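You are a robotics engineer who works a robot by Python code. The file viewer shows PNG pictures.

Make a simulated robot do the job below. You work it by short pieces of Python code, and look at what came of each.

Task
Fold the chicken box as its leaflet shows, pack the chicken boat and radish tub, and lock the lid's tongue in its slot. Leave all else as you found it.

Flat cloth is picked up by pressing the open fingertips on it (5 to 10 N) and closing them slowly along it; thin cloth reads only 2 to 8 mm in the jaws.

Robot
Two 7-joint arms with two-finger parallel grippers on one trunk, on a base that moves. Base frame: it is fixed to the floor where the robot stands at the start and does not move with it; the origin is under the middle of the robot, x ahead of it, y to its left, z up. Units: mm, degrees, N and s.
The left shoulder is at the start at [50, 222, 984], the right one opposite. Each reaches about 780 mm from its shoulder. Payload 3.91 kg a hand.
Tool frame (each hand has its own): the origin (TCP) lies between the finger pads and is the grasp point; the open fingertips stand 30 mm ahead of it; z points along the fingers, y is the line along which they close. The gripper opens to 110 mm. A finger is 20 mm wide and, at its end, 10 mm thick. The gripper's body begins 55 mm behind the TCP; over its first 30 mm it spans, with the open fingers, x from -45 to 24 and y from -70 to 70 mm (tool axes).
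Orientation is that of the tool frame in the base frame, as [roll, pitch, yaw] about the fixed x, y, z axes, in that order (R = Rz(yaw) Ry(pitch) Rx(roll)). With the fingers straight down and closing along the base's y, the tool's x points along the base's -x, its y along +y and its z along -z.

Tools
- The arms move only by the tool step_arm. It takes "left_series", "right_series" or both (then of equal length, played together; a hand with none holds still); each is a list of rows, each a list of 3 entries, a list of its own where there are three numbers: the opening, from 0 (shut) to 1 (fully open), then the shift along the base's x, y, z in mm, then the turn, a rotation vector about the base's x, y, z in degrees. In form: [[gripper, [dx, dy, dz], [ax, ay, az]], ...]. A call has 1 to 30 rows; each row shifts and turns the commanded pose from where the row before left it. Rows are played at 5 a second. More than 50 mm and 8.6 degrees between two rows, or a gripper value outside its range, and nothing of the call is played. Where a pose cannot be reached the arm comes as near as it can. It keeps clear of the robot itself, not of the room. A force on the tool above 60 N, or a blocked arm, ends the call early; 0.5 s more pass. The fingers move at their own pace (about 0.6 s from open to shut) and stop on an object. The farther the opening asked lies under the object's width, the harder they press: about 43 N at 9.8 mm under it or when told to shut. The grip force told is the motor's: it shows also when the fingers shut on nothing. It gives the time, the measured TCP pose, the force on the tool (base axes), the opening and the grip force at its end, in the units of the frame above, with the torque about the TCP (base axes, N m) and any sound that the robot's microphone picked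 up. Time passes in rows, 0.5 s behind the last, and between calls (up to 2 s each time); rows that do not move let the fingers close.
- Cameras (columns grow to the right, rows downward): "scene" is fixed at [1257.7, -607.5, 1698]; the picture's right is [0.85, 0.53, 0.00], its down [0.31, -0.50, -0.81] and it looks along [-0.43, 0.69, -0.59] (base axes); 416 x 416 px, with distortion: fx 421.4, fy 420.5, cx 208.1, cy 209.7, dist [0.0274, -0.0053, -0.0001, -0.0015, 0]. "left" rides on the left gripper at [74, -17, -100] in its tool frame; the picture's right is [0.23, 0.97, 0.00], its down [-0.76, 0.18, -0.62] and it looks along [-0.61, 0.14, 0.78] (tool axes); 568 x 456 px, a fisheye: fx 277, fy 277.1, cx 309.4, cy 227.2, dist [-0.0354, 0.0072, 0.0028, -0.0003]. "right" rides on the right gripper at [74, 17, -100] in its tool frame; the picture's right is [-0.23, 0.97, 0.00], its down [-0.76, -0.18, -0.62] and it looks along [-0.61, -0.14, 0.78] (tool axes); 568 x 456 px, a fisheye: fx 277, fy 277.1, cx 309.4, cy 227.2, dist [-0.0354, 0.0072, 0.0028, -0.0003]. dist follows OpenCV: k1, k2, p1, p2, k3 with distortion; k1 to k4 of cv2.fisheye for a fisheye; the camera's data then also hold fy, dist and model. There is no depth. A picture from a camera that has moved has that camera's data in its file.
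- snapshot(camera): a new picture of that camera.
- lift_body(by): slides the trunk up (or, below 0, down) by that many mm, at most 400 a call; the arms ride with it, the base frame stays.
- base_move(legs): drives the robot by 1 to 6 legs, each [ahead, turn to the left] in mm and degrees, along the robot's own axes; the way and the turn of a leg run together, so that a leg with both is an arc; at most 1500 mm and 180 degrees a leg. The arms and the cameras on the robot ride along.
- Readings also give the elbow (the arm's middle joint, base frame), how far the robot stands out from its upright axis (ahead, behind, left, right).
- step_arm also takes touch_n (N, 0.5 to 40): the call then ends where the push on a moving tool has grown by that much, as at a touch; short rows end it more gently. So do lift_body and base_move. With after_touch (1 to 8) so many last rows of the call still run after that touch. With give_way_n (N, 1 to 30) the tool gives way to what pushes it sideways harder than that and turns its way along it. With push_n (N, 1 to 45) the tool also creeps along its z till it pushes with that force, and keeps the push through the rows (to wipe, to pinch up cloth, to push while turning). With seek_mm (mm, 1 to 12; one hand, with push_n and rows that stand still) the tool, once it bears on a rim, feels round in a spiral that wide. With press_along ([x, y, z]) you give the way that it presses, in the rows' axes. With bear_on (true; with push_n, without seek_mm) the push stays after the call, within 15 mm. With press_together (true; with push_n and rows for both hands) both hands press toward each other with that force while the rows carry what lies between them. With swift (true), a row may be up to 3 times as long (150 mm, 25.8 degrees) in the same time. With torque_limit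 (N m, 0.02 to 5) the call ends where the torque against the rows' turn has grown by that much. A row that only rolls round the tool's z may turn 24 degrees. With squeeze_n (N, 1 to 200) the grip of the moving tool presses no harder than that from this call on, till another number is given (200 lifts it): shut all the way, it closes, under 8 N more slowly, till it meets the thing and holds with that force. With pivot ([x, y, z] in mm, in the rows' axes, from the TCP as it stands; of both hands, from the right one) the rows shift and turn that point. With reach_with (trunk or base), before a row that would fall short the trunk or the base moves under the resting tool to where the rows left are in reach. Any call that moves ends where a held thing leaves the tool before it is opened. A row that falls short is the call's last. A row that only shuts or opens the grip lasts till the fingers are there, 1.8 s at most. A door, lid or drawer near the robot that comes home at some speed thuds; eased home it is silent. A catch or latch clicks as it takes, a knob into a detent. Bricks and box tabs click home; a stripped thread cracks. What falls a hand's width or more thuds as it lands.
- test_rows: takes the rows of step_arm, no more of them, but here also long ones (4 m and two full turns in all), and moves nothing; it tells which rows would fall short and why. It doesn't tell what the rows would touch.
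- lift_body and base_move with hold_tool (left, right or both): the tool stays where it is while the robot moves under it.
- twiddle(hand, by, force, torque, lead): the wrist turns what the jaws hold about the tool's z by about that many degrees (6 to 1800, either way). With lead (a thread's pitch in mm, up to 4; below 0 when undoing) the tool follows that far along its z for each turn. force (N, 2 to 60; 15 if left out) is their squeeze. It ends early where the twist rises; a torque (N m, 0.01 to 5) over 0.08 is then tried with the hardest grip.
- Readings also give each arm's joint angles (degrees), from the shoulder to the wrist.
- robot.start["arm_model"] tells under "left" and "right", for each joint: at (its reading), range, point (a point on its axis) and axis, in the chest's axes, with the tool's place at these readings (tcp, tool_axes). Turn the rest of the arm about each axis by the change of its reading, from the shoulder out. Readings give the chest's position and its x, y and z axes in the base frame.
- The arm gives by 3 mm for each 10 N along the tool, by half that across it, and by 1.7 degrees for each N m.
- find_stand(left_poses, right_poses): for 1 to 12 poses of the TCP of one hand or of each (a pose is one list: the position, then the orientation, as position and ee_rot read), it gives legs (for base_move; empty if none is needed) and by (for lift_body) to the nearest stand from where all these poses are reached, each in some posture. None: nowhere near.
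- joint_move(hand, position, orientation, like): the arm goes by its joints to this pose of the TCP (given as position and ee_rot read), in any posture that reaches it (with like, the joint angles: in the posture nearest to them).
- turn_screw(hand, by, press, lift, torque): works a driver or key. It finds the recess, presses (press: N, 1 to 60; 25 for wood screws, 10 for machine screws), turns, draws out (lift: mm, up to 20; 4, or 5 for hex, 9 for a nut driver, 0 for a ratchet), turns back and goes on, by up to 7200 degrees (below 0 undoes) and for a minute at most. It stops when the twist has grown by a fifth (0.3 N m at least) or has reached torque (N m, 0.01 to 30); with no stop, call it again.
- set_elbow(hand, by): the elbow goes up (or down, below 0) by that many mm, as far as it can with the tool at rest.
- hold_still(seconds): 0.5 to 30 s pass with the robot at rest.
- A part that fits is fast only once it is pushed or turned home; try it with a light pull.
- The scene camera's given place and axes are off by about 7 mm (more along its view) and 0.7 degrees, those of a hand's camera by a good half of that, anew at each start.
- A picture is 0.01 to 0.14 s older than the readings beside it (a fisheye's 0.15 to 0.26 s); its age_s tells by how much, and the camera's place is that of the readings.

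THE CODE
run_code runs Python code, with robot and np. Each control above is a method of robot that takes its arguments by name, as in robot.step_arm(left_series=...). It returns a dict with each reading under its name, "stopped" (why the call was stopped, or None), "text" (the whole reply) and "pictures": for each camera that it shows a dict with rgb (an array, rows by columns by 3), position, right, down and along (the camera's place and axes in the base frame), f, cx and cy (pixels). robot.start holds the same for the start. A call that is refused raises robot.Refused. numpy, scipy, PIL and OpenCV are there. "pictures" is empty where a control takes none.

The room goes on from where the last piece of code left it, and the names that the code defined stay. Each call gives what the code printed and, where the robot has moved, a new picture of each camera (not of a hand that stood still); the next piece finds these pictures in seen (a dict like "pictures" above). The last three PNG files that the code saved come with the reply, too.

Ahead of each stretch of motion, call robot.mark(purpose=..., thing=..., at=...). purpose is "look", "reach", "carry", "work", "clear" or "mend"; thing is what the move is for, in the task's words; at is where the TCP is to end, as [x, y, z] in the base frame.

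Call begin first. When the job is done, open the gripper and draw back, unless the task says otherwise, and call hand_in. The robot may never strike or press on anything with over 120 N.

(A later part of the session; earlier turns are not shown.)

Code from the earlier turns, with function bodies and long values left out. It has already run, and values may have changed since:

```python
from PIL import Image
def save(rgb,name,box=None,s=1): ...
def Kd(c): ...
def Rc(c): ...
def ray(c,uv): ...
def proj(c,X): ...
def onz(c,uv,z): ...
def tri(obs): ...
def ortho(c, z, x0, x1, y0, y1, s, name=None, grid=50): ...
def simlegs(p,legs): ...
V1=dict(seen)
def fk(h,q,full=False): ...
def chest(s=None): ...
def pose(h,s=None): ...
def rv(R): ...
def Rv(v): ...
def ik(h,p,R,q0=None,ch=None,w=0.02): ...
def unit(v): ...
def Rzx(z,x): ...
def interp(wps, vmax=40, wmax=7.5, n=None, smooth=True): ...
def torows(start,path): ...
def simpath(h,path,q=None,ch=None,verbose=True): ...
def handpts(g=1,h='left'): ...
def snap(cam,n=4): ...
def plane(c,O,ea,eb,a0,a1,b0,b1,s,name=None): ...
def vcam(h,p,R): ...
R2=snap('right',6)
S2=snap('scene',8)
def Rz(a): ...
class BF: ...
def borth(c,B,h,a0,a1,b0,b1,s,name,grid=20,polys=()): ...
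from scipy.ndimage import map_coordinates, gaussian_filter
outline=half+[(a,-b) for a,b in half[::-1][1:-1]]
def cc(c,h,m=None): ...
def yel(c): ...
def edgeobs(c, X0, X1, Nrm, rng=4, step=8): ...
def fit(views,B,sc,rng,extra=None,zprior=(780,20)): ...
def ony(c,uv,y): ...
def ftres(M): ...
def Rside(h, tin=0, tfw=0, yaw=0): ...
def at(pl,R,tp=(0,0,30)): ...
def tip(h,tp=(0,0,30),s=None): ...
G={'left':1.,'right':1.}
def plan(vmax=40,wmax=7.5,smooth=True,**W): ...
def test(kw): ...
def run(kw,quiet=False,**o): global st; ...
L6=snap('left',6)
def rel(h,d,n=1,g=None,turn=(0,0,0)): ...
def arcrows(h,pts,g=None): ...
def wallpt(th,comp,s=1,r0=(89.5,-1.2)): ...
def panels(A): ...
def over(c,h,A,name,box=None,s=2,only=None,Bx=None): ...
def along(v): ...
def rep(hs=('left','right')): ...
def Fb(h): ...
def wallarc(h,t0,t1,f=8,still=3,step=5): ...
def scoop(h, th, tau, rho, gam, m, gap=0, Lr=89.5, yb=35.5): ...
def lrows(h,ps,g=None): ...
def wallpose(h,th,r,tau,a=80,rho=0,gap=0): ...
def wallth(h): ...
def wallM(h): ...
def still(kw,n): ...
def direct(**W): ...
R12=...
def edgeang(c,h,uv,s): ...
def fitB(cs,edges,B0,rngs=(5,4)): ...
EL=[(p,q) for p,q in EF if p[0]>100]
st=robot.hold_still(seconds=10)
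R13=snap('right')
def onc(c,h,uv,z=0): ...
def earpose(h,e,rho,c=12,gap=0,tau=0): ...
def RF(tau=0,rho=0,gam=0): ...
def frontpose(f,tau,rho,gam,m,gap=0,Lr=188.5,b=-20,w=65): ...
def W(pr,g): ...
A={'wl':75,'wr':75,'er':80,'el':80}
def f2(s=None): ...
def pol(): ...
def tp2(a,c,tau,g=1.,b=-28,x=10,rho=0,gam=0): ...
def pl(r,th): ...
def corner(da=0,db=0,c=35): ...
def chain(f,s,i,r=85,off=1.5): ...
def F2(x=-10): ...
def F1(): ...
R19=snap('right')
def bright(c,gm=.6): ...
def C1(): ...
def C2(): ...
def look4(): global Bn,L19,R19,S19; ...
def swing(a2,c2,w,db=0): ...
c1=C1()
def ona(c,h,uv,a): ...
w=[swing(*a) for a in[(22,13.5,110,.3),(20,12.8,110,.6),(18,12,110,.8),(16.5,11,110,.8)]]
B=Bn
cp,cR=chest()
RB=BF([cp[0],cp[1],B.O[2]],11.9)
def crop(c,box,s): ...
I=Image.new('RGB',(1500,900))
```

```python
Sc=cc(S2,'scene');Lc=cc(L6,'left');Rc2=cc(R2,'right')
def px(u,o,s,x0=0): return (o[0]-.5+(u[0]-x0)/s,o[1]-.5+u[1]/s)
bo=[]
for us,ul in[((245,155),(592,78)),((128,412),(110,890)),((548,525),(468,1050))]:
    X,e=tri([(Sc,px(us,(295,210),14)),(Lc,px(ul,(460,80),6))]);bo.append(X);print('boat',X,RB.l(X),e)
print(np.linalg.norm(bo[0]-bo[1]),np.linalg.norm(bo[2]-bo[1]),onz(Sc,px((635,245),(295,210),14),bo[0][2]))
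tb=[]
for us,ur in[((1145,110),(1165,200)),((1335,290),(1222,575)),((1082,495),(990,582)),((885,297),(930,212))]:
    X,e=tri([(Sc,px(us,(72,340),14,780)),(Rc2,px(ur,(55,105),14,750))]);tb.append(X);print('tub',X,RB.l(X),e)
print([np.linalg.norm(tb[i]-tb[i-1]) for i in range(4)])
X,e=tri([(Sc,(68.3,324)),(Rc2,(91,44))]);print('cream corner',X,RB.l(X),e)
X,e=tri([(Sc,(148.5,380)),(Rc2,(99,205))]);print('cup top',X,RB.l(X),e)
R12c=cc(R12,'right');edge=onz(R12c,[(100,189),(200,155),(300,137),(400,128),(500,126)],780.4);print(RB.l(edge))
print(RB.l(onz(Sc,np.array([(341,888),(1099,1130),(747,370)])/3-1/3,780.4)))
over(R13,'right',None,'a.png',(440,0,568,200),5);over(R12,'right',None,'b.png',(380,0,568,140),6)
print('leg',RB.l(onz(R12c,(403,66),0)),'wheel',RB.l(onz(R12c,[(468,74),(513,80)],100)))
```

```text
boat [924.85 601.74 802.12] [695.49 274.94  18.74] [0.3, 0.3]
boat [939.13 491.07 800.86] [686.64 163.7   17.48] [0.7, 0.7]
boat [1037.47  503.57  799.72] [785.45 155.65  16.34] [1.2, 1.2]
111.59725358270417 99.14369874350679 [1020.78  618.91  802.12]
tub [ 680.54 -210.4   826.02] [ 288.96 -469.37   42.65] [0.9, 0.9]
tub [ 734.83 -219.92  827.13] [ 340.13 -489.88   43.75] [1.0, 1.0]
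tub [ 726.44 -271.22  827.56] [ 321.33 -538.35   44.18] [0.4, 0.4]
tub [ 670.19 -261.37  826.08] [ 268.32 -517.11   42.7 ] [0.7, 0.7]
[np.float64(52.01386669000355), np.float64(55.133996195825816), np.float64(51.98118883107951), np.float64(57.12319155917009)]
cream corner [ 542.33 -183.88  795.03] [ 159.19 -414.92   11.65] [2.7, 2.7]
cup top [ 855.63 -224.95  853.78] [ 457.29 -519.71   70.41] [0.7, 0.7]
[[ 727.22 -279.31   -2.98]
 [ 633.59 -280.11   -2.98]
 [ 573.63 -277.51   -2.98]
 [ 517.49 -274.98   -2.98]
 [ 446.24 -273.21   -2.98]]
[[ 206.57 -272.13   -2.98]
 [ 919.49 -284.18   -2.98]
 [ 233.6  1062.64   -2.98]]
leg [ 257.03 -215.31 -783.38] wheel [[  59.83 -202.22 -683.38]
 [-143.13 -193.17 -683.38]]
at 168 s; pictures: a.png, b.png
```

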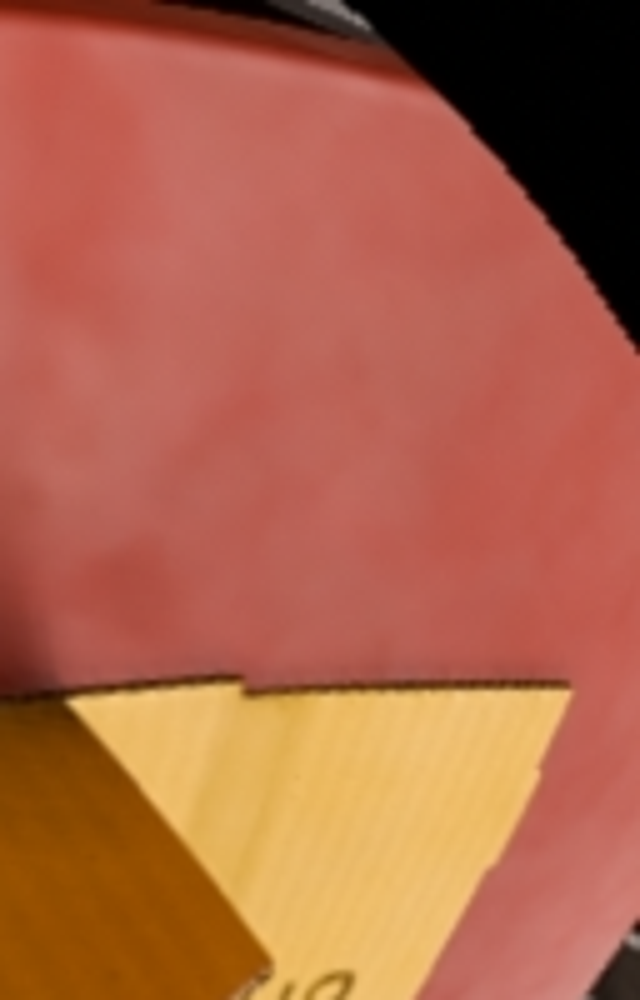

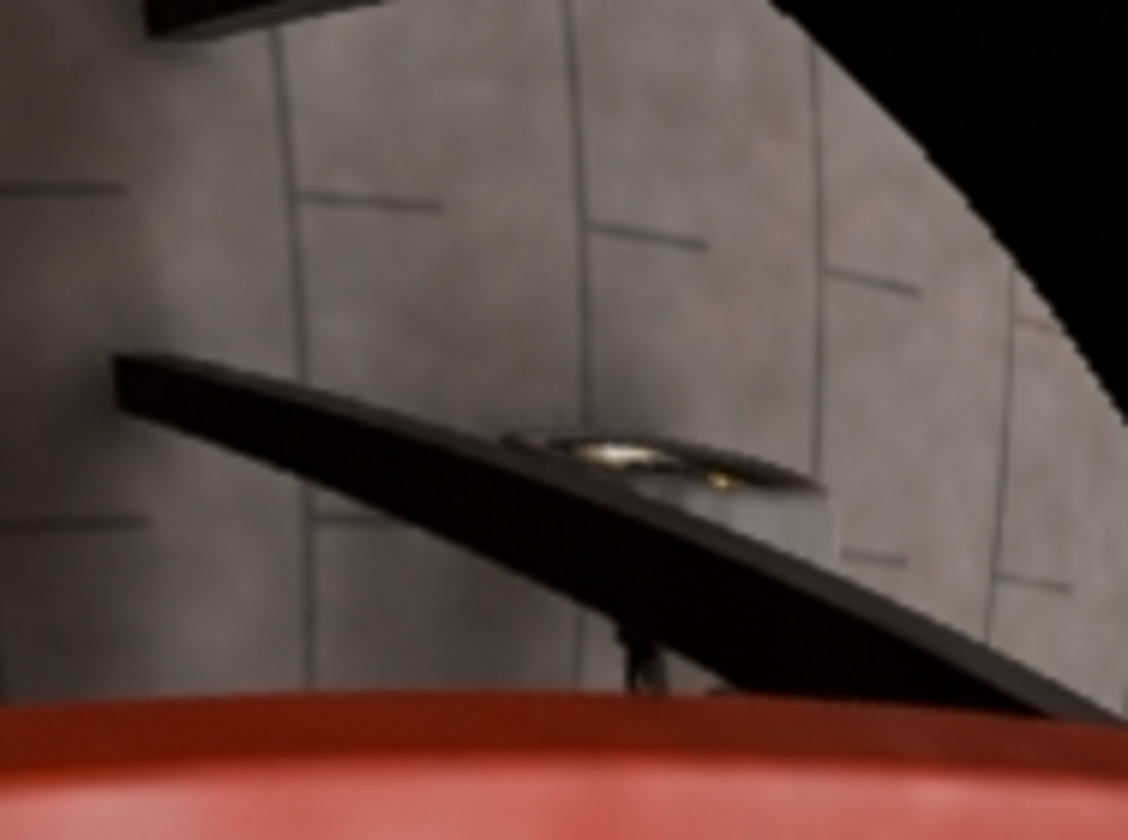

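```python
c1=C1();RL=Rside('left')
pL,RLc=pose('left');pR,RRc=pose('right')
Ra=Rz(-14)@RRc;Rb=RB.R@RF(0,0,8)
tl=tip('left')
kw,paths=plan(vmax=22,wmax=7,right=[(at(c1+[2,-6,6],Ra,(10,55,30)),Ra,1),(at(c1+[2,-16,50],Ra,(10,55,30)),Ra,1),(at(c1+[2,-25,125],Ra,(10,55,30)),Ra,1),(RB.w([535,-215,185]),Rb,.9)],
  left=[(at(tl+[-7,4,1],RLc),RLc,.6),(at(tl+[-12,6,25],RLc),RLc,.6),(at(tl+[-12,4,72],RLc),RLc,.6),(at([8.5,45,112],RL),RL,.5)])
t=test(kw);print(len(paths['left']),t)
if 'short' not in t:
    robot.mark(purpose='reach',thing='chicken box: front wall',at=at([8.5,45,40],RL).tolist())
    run(kw)
S20=snap('scene',6);L20=snap('left');R20=snap('right');B=fitB([('scene',S20)],EL,B,(5,4,3));A.update(f=90,s=90,i=90,wl=90,wr=90,el=85,er=85)
over(bright(L20,.8),'left',A,'a.png',(100,0,540,300),3);over(bright(R20,.8),'right',A,'b.png',(0,0,400,320),3);over(S20,'scene',A,'c.png',(200,210,310,320),8)
```

```text
12 every row is in reach
left tip [ 11.48  46.2  113.62] F [-0.7   0.05 -0.3 ] T [-0.02 -0.02  0.02] w 56.6 gf 0.0
right tip [  60.68 -163.04  149.32] F [ 0.25  0.58 -0.9 ] T [ 0.01  0.02 -0.02] w 98.9 gf 0.0
fit 83 0.16 [-1.07  3.16  0.  ] 0.12
at 170 s; pictures: scene, right, left, a.png, b.png, c.png
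```

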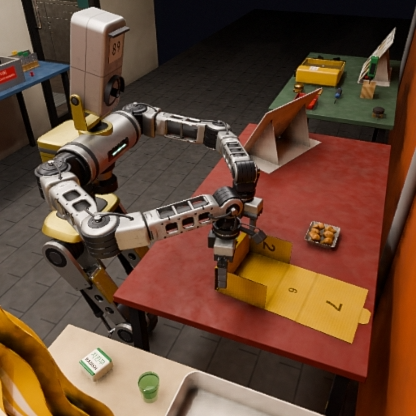

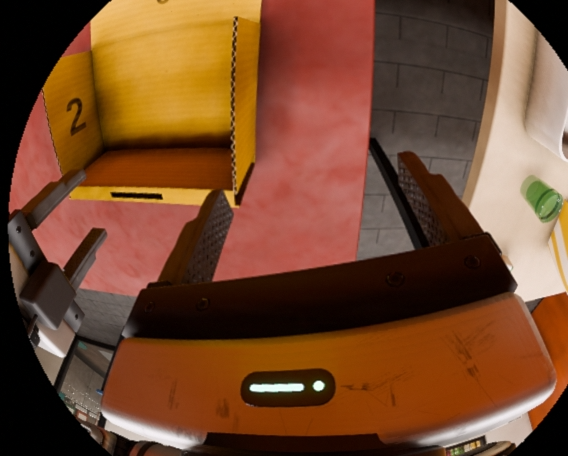

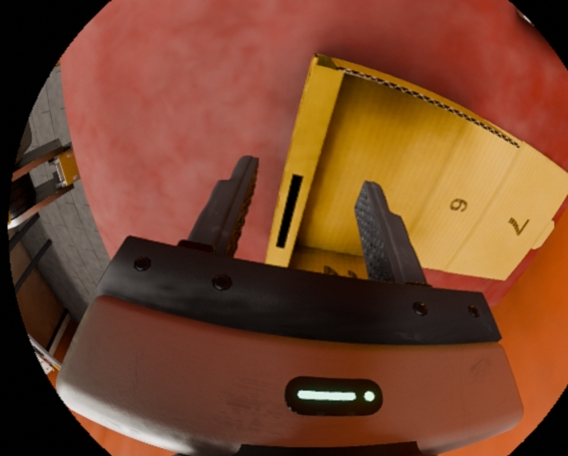

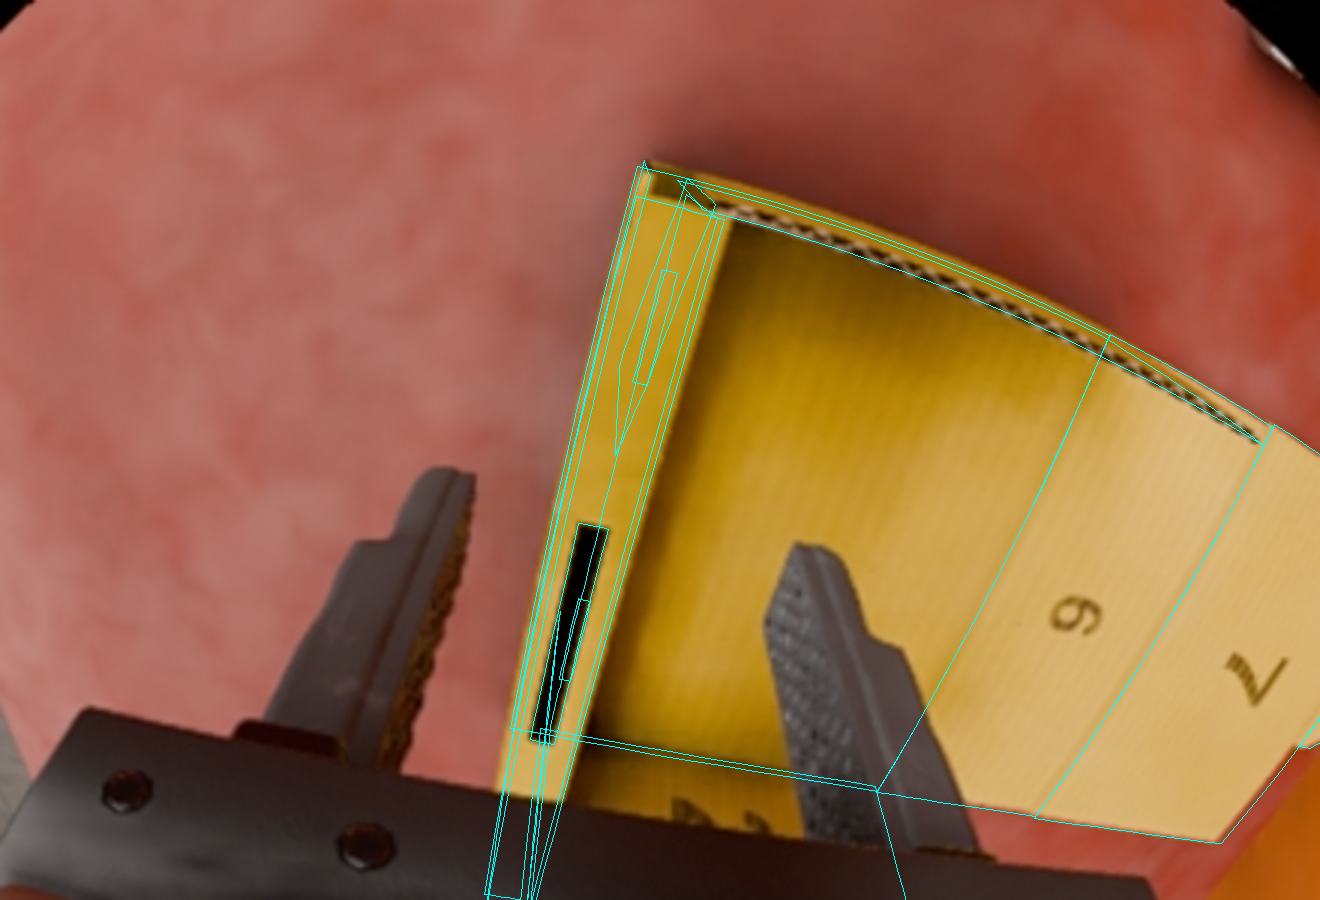

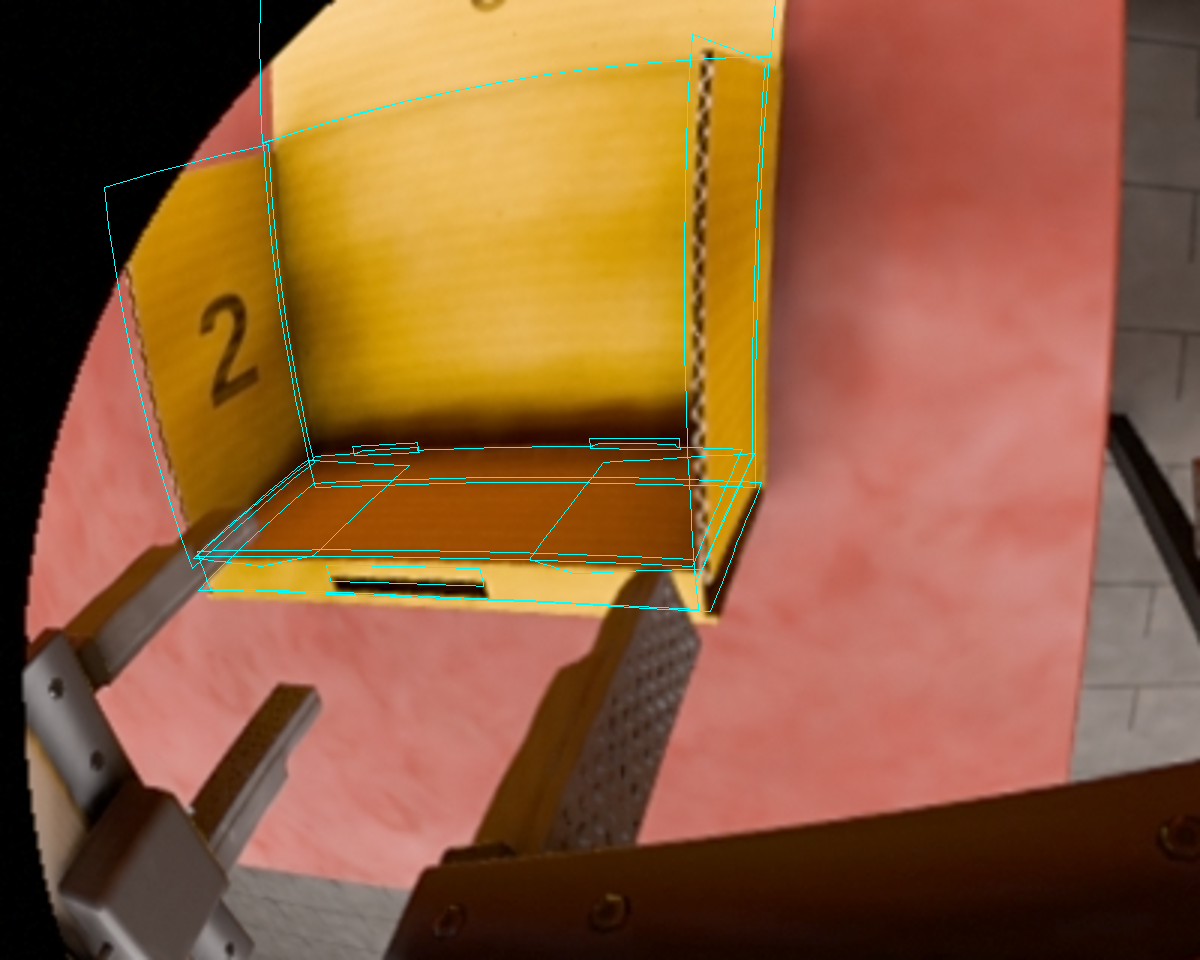

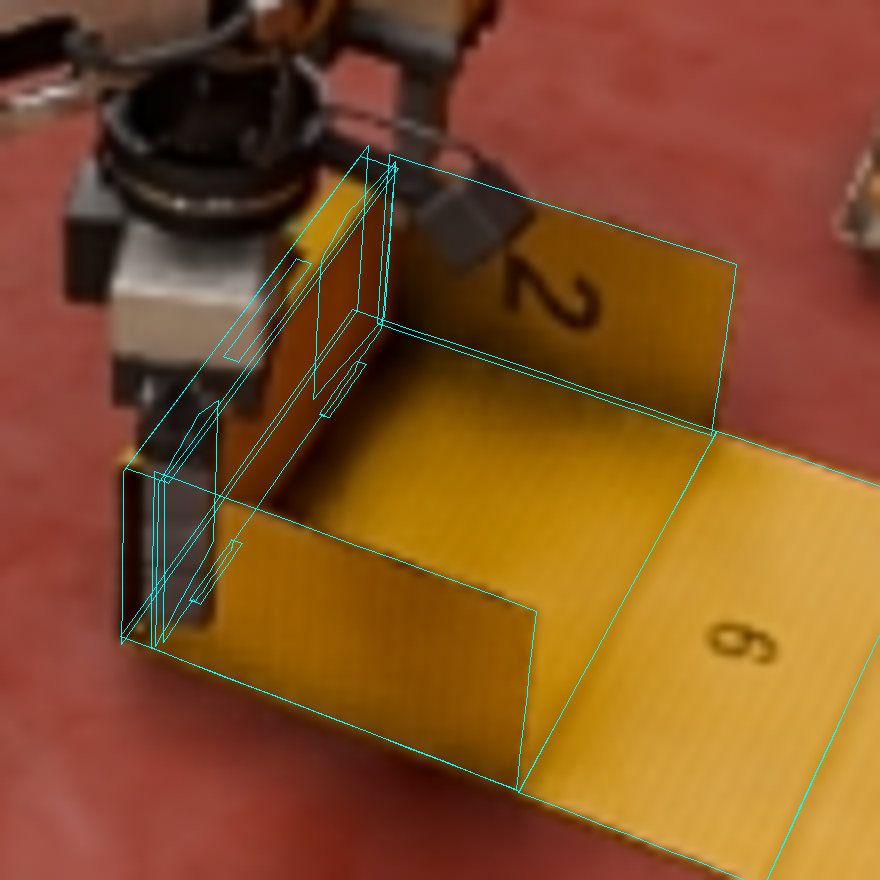

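```python
RL=Rside('left')
kw,_=plan(vmax=22,left=[(at([9,45,92],RL),RL,.42),(at([9,45,42],RL),RL,.33)]);run(kw,quiet=True)
run(rel('left',[0,0,0],1,g=0),squeeze_n=18)
BT=BF(RB.w([520,114.5,0]),-79.2)
p,R=pose('left');pl_=B.l(p);Rl_=B.R.T@R
w=[]
for u in np.linspace(0,1,17)[1:]:
    s=.55*u+.45*(3*u*u-2*u**3);b=BF(B.O+(BT.O-B.O)*s,B.psi+(BT.psi-B.psi)*s)
    w.append((b.w(pl_+[0,0,2.5*min(1,6*u,6*(1-u))]),b.R@Rl_,0))
kw=direct(left=w);t=test(kw);print(t)
if 'short' not in t and 14<st['left_grip_width']<23:
    robot.mark(purpose='carry',thing='chicken box',at=w[-1][0].tolist())
    run(kw)
    S21=snap('scene',6);R21=snap('right');L21=snap('left');B=fitB([('scene',S21)],EL,BT,(6,4,3));fitB([('right',R21)],EL,B,(7,4))
    over(R21,'right',A,'a.png',(0,0,560,320),2.4);over(S21,'scene',A,'b.png',(150,200,390,370),5)
```

```text
left tip [ 9.96 44.67 42.42] F [ 0.08 -0.19 -0.01] T [-0.03  0.01  0.  ] w 18.1 gf 16.1
right tip [  61.47 -166.59  149.52] F [-0.12  0.08  0.  ] T [0.   0.01 0.04] w 98.9 gf 0.0
every row is in reach
left tip [ 55.22 151.59  41.22] F [ 1.23 -0.9   0.8 ] T [-0.01  0.    0.02] w 18.1 gf 15.7
right tip [  61.47 -166.59  149.42] F [-0.3   0.02  0.2 ] T [-0.01 -0.02 -0.01] w 98.9 gf 0.0
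fit 0 nan [-1284.74     0.76     0.  ] 0.09
fit 0 nan [0. 0. 0.] 0.0
at 177 s; pictures: scene, left, a.png, b.png
```

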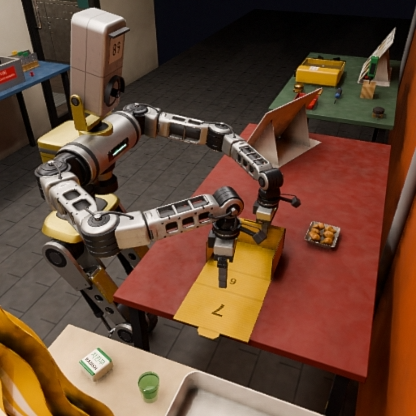

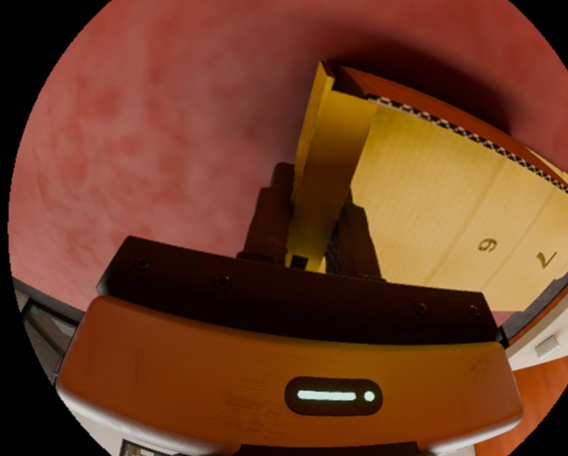

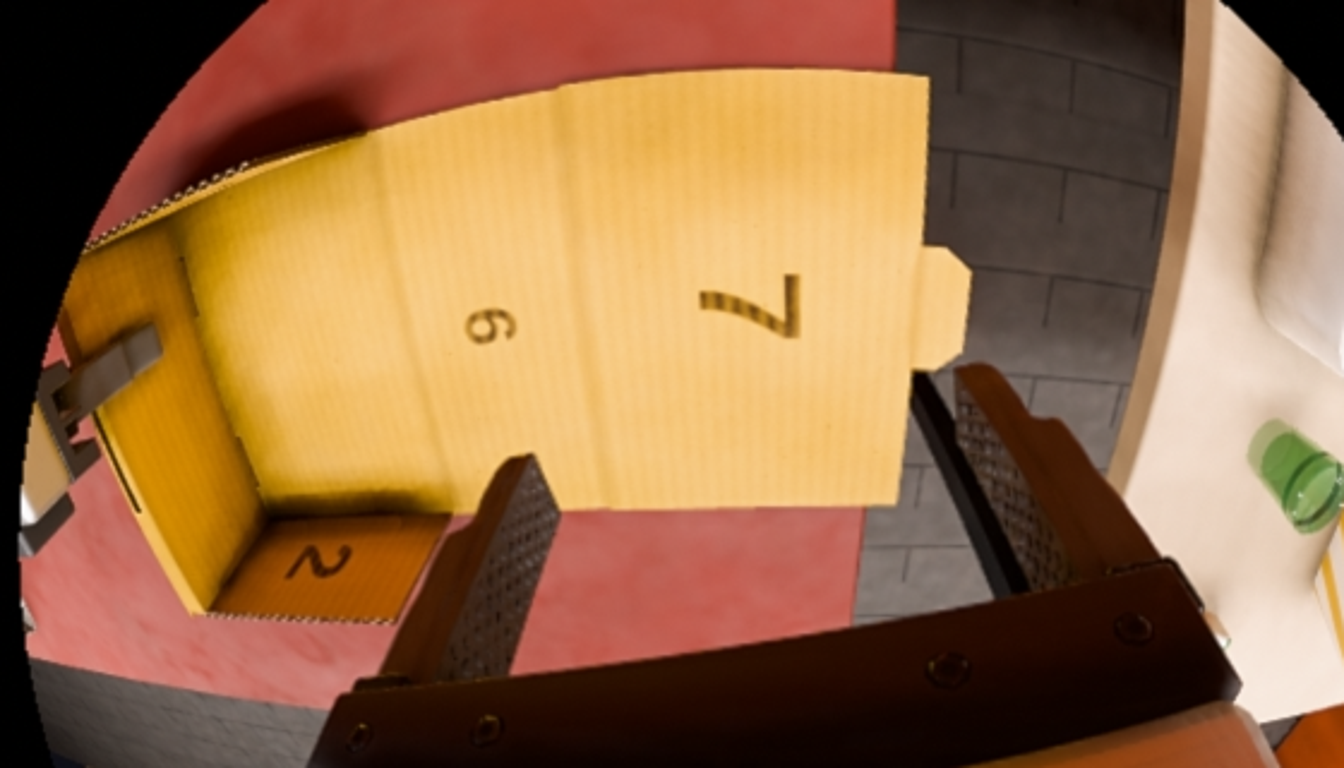

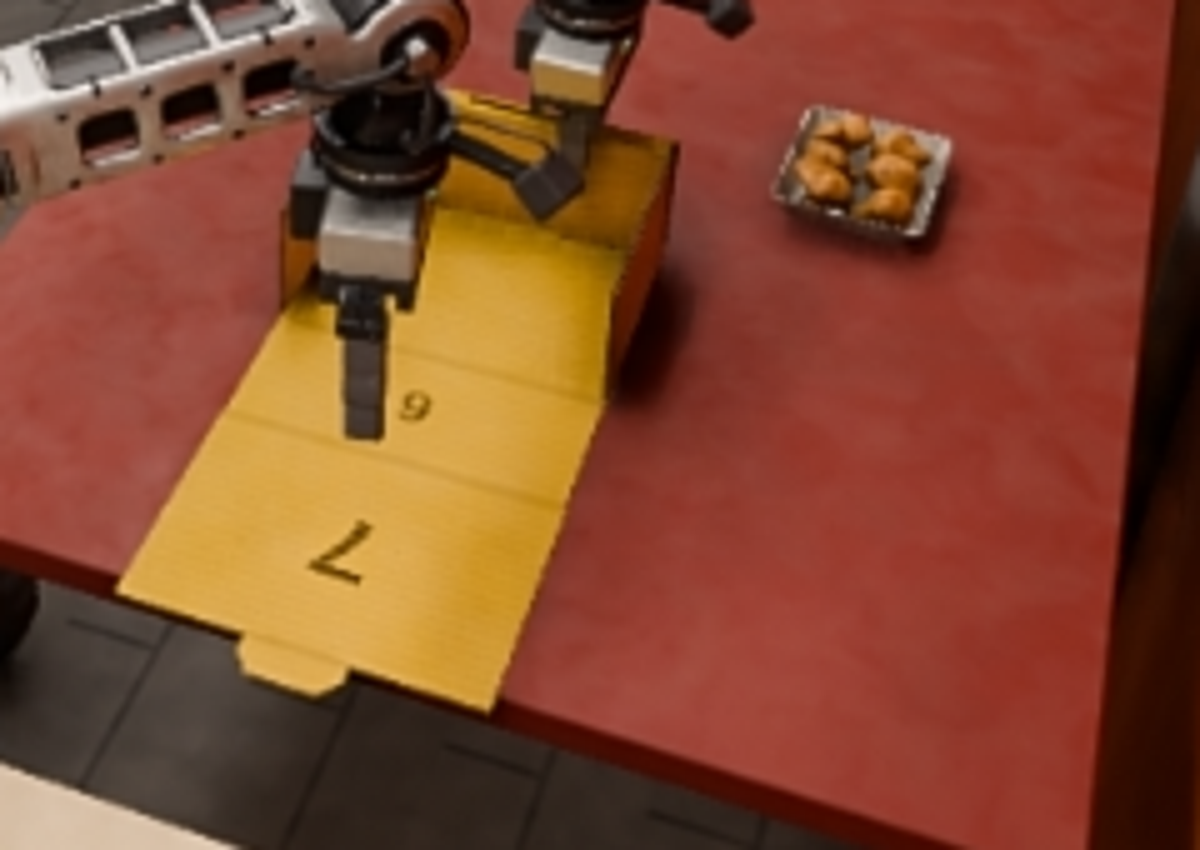

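```python
def edgeobs(c,X0,X1,Nrm,rng=4,step=8):
    im=np.asarray(c['rgb'],float);H,W_=im.shape[:2];Ln=np.linalg.norm(X1-X0);out=[]
    if Ln<14: return out
    for t in np.linspace(6/Ln,1-6/Ln,max(2,int(Ln/step))):
        X=X0+t*(X1-X0);u=proj(c,X);tg=unit(proj(c,X+unit(X1-X0))-u);n=np.array([-tg[1],tg[0]])
        if n@(proj(c,X+Nrm)-u)<0:n=-n
        if not(8<u[0]<W_-8 and 8<u[1]<H-8):continue
        s=np.arange(-rng,rng+.01,.25);q=u+s[:,None]*n
        v=np.array([map_coordinates(im[:,:,k],[q[:,1],q[:,0]],order=1) for k in range(3)]).T
        a,b=v[:3].mean(0),v[-3:].mean(0)
        if not(a[0]>150 and .62<a[1]/a[0]<.93 and a[2]/a[0]<.7 and((b[0]>90 and b[1]/b[0]<.55)or b[0]<110)):continue
        g=v[:,1];mid=(a[1]+b[1])/2;i=np.argmax(g<mid)
        if i<3 or i>len(s)-4:continue
        out.append((t,u+n*(s[i-1]+.25*(g[i-1]-mid)/(g[i-1]-g[i])),n))
    return out
Bs=fitB([('scene',S21)],EL,BT,(6,4,3));B=fitB([('right',R21)],EL,BT,(7,4))
borth(cc(R21,'right'),B,0,140,445,-120,120,4.5,'a.png',polys=[outline]);rep()
```

```text
fit 86 0.19 [1.6  0.78 0.  ] 0.1
fit 67 0.81 [ 0.48 -2.49  0.  ] 0.37
left tip [10.62 48.11 41.22] F [1.04 1.12 0.8 ] T [-0.   -0.01  0.02] w 18.1 gf 15.7
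right tip [327.36  17.31 149.42] F [-0.06 -0.29  0.2 ] T [ 0.02 -0.01 -0.01] w 98.9 gf 0.0
at 177 s; pictures: a.png
```

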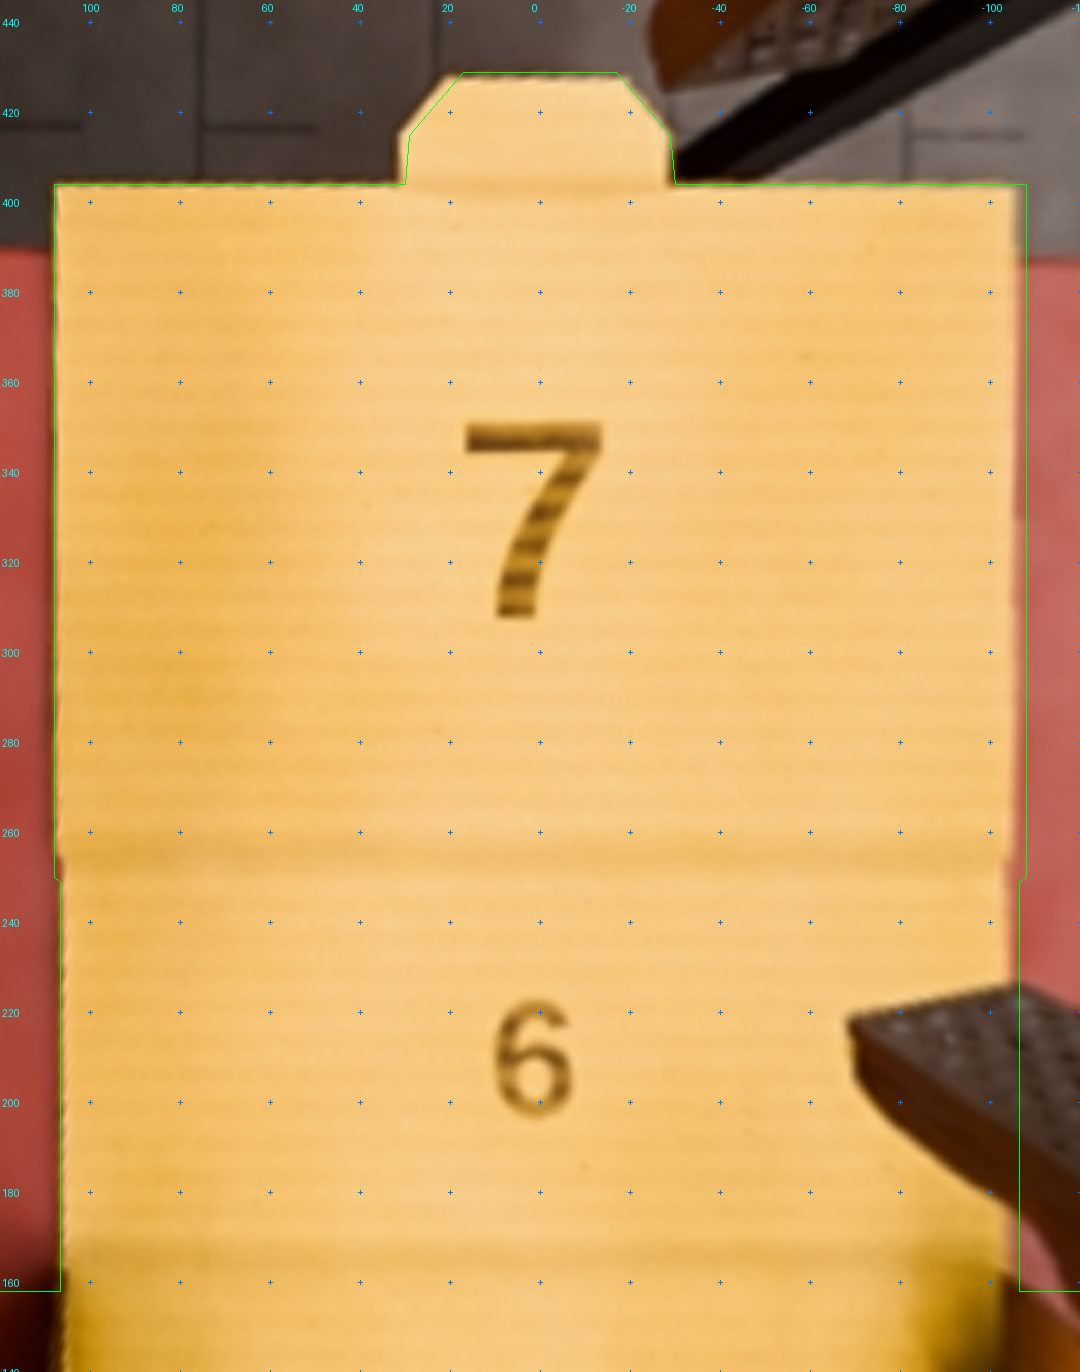

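```python
def RA(rho): return B.R@Rv([0,-rho,0])@Rzx([0,0,-1],[0,1,0])   # closing along a, camera on the far side; rho>0: outer finger higher
def ypose(a,c,rho,w,b=0): R=RA(rho);return at([a,b,c],R,(0,w/2,30)),R,w/110
def tong(t,m=None,r=None,gap=0,lift=0,xa=341):
    T=np.radians(t);rr=r or 25;K=np.array([403+rr*np.cos(T)+1.5*np.sin(T)+gap,-1.5+rr*np.sin(T)-1.5*np.cos(T)]);rho=0
    for i in range(8):
        Y=K-(m or 0)*np.array([-np.sin(rho),np.cos(rho)]);X=np.array([xa,.8+6*max(0,np.sin(rho))]);d=Y-X;rho=np.arctan2(d[1],d[0])
    return ypose(Y[0],Y[1]+lift,np.degrees(rho),np.linalg.norm(d),1)
def YX(): w=st['right_grip_width'];return tip('right',(0,w/2,30)),tip('right',(0,-w/2,30))
kw,_=plan(vmax=30,right=[tong(0,16,gap=8,lift=45),tong(0,16,gap=7,lift=5)]);print(test(kw))
robot.mark(purpose='reach',thing="lid's tongue",at=tong(0,16,gap=7)[0].tolist())
run(kw);print(YX())
R22=snap('right');borth(cc(R22,'right'),B,0,320,450,-70,70,6,'a.png',polys=[outline])
```

```text
every row is in reach
left tip [10.33 47.95 41.32] F [-0.14  0.33 -0.2 ] T [ 0.   -0.05  0.  ] w 18.1 gf 15.7
right tip [384.9    0.51  -3.94] F [-0.63 -0.59  0.2 ] T [-0.01  0.    0.02] w 93.0 gf 0.0
(array([430.42,   0.53, -13.45]), array([339.38,   0.48,   5.57]))
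at 179 s; pictures: scene, right, a.png
```

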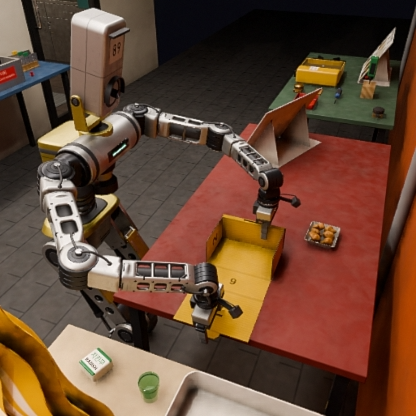

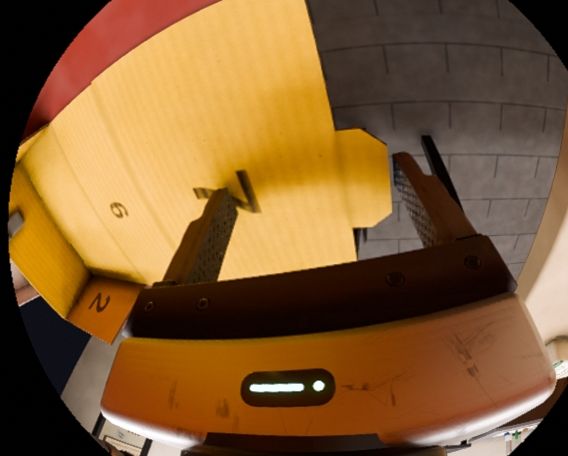

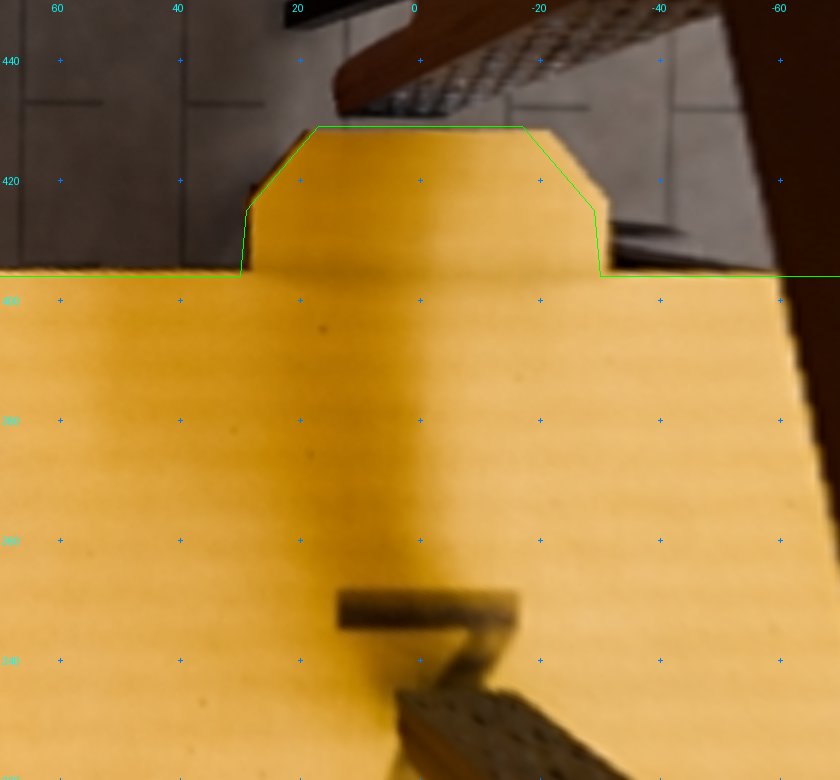

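```python
def tong(t,m=None,r=None,gap=0,lift=0,xa=341):
    T=np.radians(t);rr=r or 24.2;K=np.array([404.3+rr*np.cos(T)+1.5*np.sin(T)+gap,-1.5+rr*np.sin(T)-1.5*np.cos(T)]);rho=0
    for i in range(8):
        Y=K-(m or 0)*np.array([-np.sin(rho),np.cos(rho)]);X=np.array([xa,.8+6*max(0,np.sin(rho))]);d=Y-X;rho=np.arctan2(d[1],d[0])
    return ypose(Y[0],Y[1]+lift,np.degrees(rho),np.linalg.norm(d),-1)
w=[tong(0,16,gap=1),tong(3,14.5,gap=-2.5),tong(15,12.5,gap=-2.5),tong(30,11,gap=-2),tong(45,9.5,gap=-1.5),tong(60,8,gap=-1),tong(75,7),tong(90,6.5),tong(105,r=18),tong(118,r=18),tong(128,r=18),tong(136,r=18)]
kw=still(direct(right=w),3);print([round(a[2]*110) for a in w],test(kw))
robot.mark(purpose='work',thing="fold the lid's tongue",at=w[-1][0].tolist())
run(kw,touch_n=18);print(YX())
R22=snap('right');S22=snap('scene',6);over(R22,'right',None,'a.png',(180,90,440,290),5)
```

```text
[87, 84, 84, 83, 81, 77, 73, 68, 62, 58, 55, 52] every row is in reach
left tip [10.56 46.51 42.62] F [-2.49  0.14  0.76] T [-0.18  0.05 -0.02] w 18.1 gf 15.6
right tip [366.52  -1.65   7.1 ] F [ 2.06 -0.29  0.72] T [-0.02 -0.07 -0.04] w 52.5 gf 1.1
(array([392.26,  -1.68,  12.25]), array([340.78,  -1.62,   1.96]))
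at 183 s; pictures: scene, right, a.png
```

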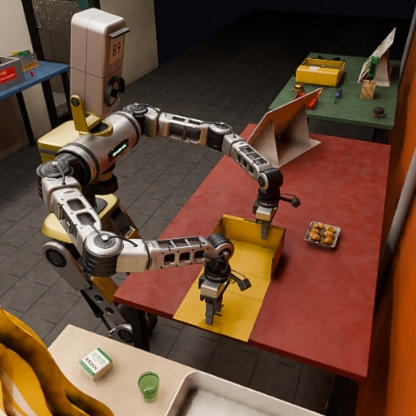

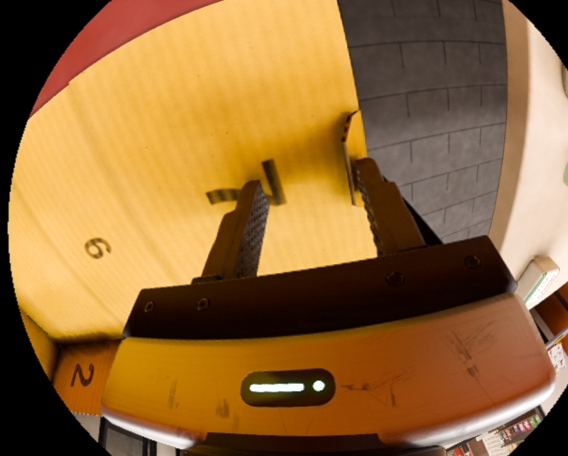

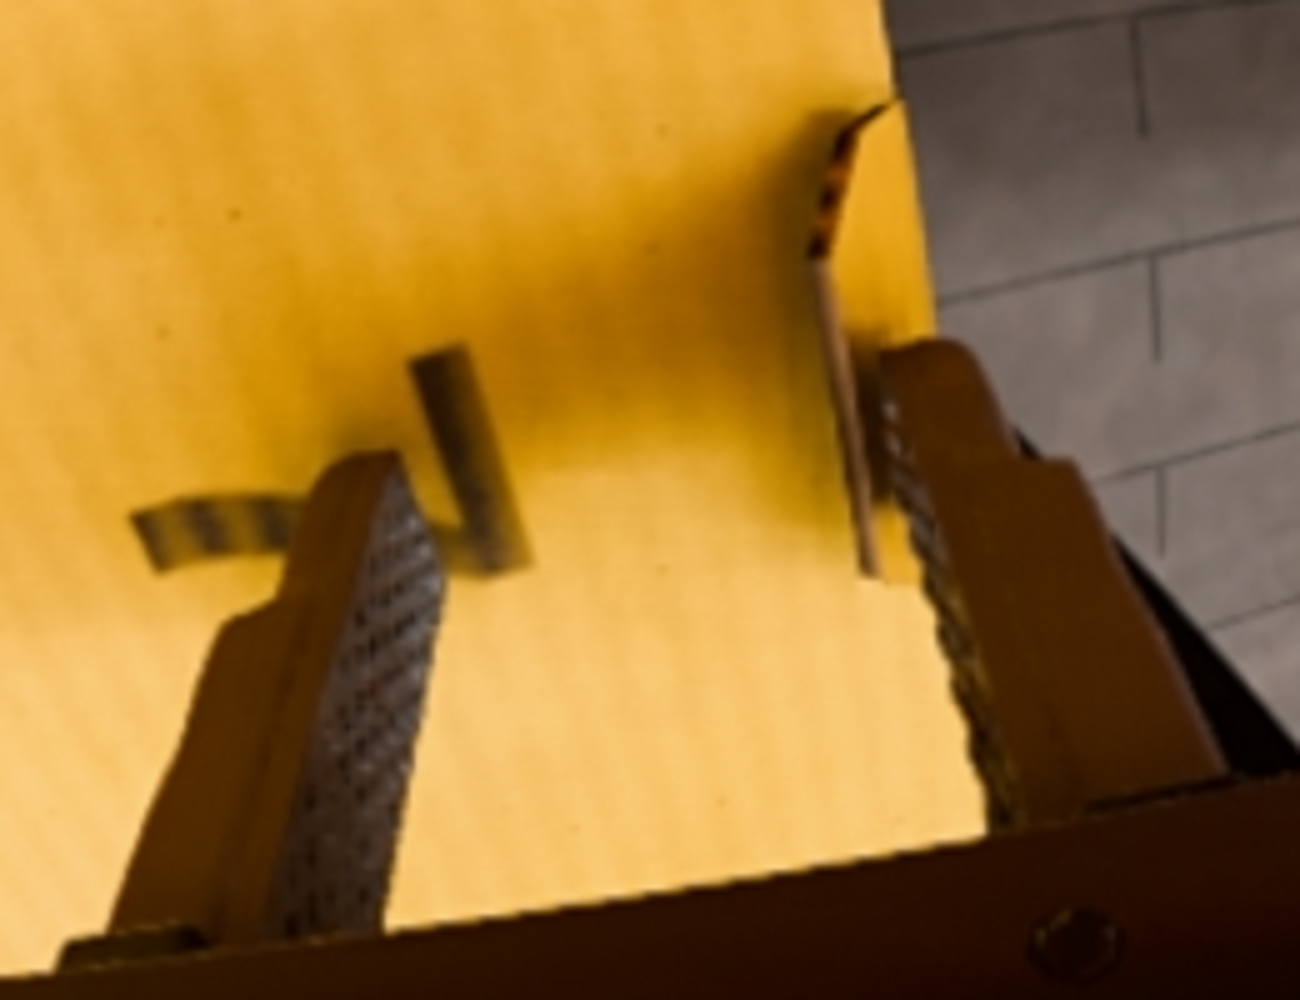

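```python
def onb(c,h,uv,b):
    c=cc(c,h);o=B.l(c['position']);v=ray(c,uv)@B.R;return o+v*(b-o[1])/v[1]
print(onb(R22,'right',px((822,258),(180,90),5),18.5),onb(R22,'right',px((893,100),(180,90),5),28.5))
w=[tong(t,r=18) for t in(140,148,156)];w=[(at(B.l(p+R@np.array([0,g*55,30])),R,(0,26.2,30)),R,G['right']) for p,R,g in w]
run(still(direct(right=w),3),touch_n=5);print(YX())
R23=snap('right');over(R23,'right',None,'a.png',(180,90,440,290),4)
w=[ypose(395,15,10,55,-1),ypose(405,19,4,59,-1),ypose(414,17,-3,63,-1),ypose(419,10,-11,66,-1),ypose(418,0,-19,66,-1),ypose(413,-9,-27,66,-1),ypose(405,-14,-35,66,-1)]
kw=direct(right=w);t=test(kw);print(t)
if 'short' not in t:
    robot.mark(purpose='reach',thing='chicken box: lid',at=w[-1][0].tolist());run(kw);print(YX())
R24=snap('right');over(R24,'right',None,'b.png',(180,90,440,290),4)
print(test({'right_series':torows(pose('right'),[ypose(165+228*np.cos(np.radians(t)),228*np.sin(np.radians(t)),-35,66,-1) for t in(0,15,30,45,60,75,90,100)])}))
```

```text
[388.45  18.5   13.24] [403.82  28.5   -2.62]
left tip [11.03 46.53 42.62] F [-0.98 -0.04  0.05] T [-0.12  0.01  0.  ] w 18.1 gf 16.7
right tip [363.87  -0.68   6.12] F [0.83 0.28 1.12] T [ 0.04 -0.07 -0.01] w 52.4 gf 0.3
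(array([389.9 ,  -0.67,   9.13]), array([337.84,  -0.69,   3.11]))
every row is in reach
left tip [11.15 46.66 42.72] F [ 0.51  0.   -0.7 ] T [-0.05 -0.03  0.01] w 18.1 gf 15.4
right tip [376.79  -0.79   2.88] F [ 1.04 -0.41 -0.6 ] T [ 0.01 -0.02 -0.03] w 66.3 gf 0.0
(array([403.91,  -0.7 , -16.18]), array([349.67,  -0.89,  21.94]))
every row is in reach
at 186 s; pictures: scene, right, a.png, b.png
```

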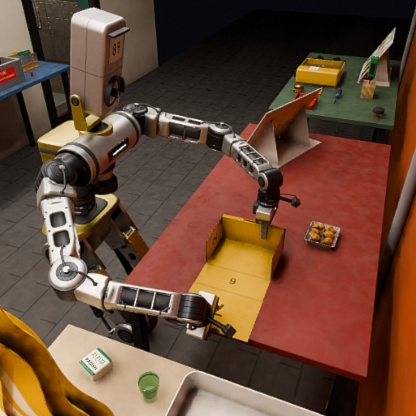

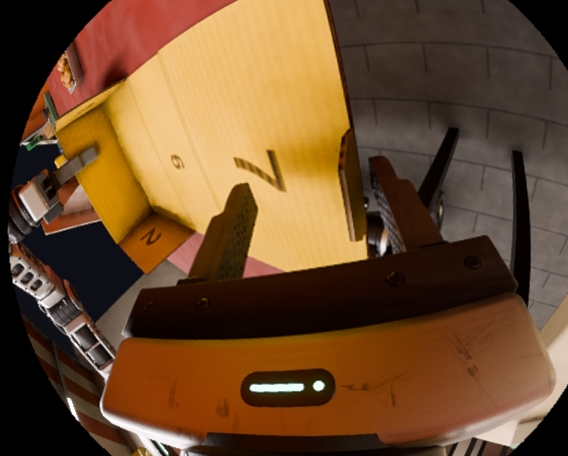

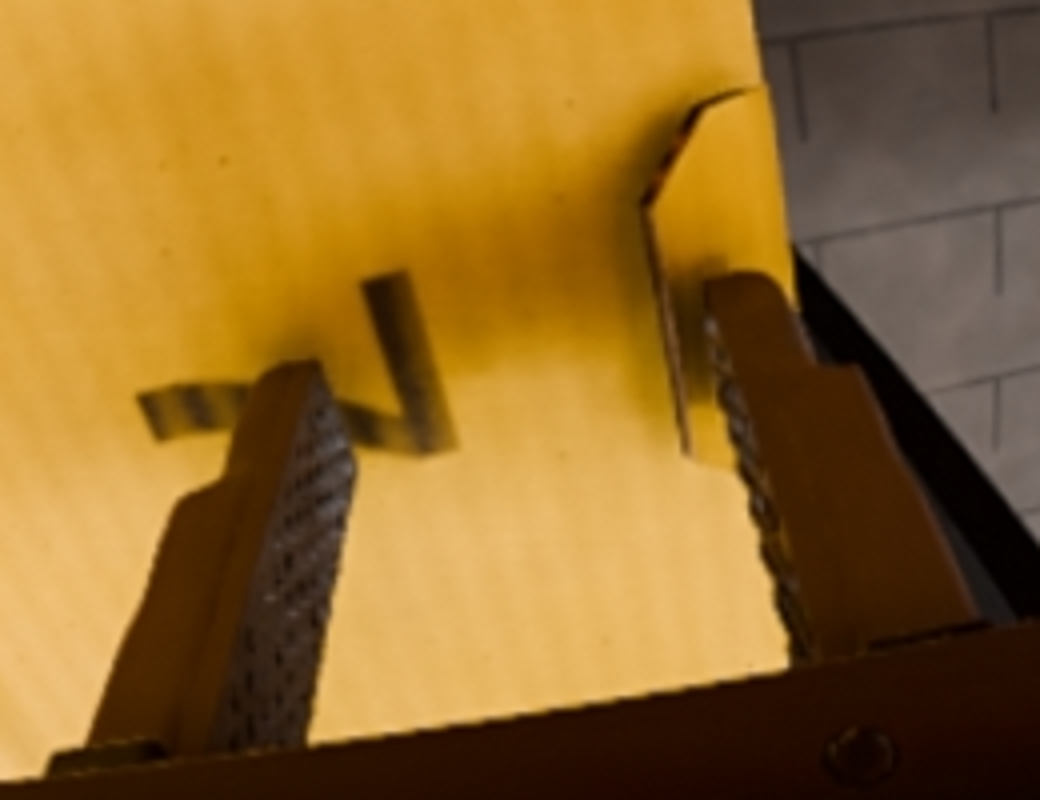

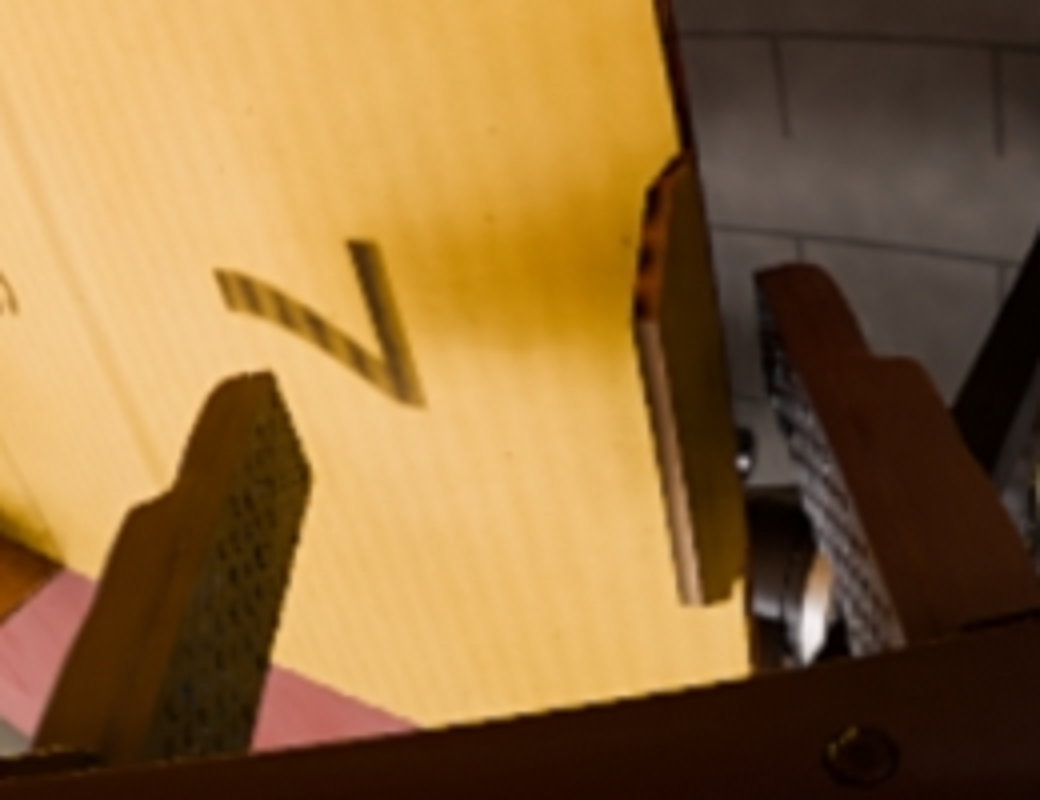

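```python
print(onb(R24,'right',px((645,318),(180,90),4),18.5),onb(R24,'right',px((688,152),(180,90),4),28.5))
def lidpose(th,m=None,r=None,rho=-35,b=-1):
    T=np.radians(th);rr=r or 241;K=np.array([165+rr*np.cos(T)+1.5*np.sin(T),-1.5+rr*np.sin(T)-1.5*np.cos(T)])
    Y=K-(m or 0)*np.array([-np.sin(np.radians(rho)),np.cos(np.radians(rho))]);return ypose(Y[0],Y[1],rho,66,b)
w=[lidpose(t,17) for t in(1,5,11,18,26,34,42,50)]+[lidpose(t,r=223) for t in(58,66,74,81,87,92,95)]
kw=still(direct(right=w),3);t=test(kw);print(t)
if 'short' not in t:
    robot.mark(purpose='work',thing='chicken box: fold the back wall up',at=w[-1][0].tolist());run(kw);print(YX())
S25=snap('scene',6);L25=snap('left');R25=snap('right');A.update(b=90,lid=8,t=80)
over(L25,'left',A,'a.png',(250,20,568,320),3.4);over(S25,'scene',A,'b.png',(170,170,310,320),6)
```

```text
[411.48  18.5   22.81] [408.07  28.5    3.5 ]
every row is in reach
left tip [11.03 46.58 42.32] F [-0.67  0.2  -0.18] T [-0.03 -0.03 -0.04] w 18.1 gf 15.4
right tip [120.05  -3.26 239.24] F [ 0.15  0.42 -0.11] T [-0.03 -0.03  0.01] w 66.4 gf 0.3
(array([147.15,  -3.26, 220.05]), array([ 92.95,  -3.27, 258.42]))
at 190 s; pictures: scene, right, a.png, b.png
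```

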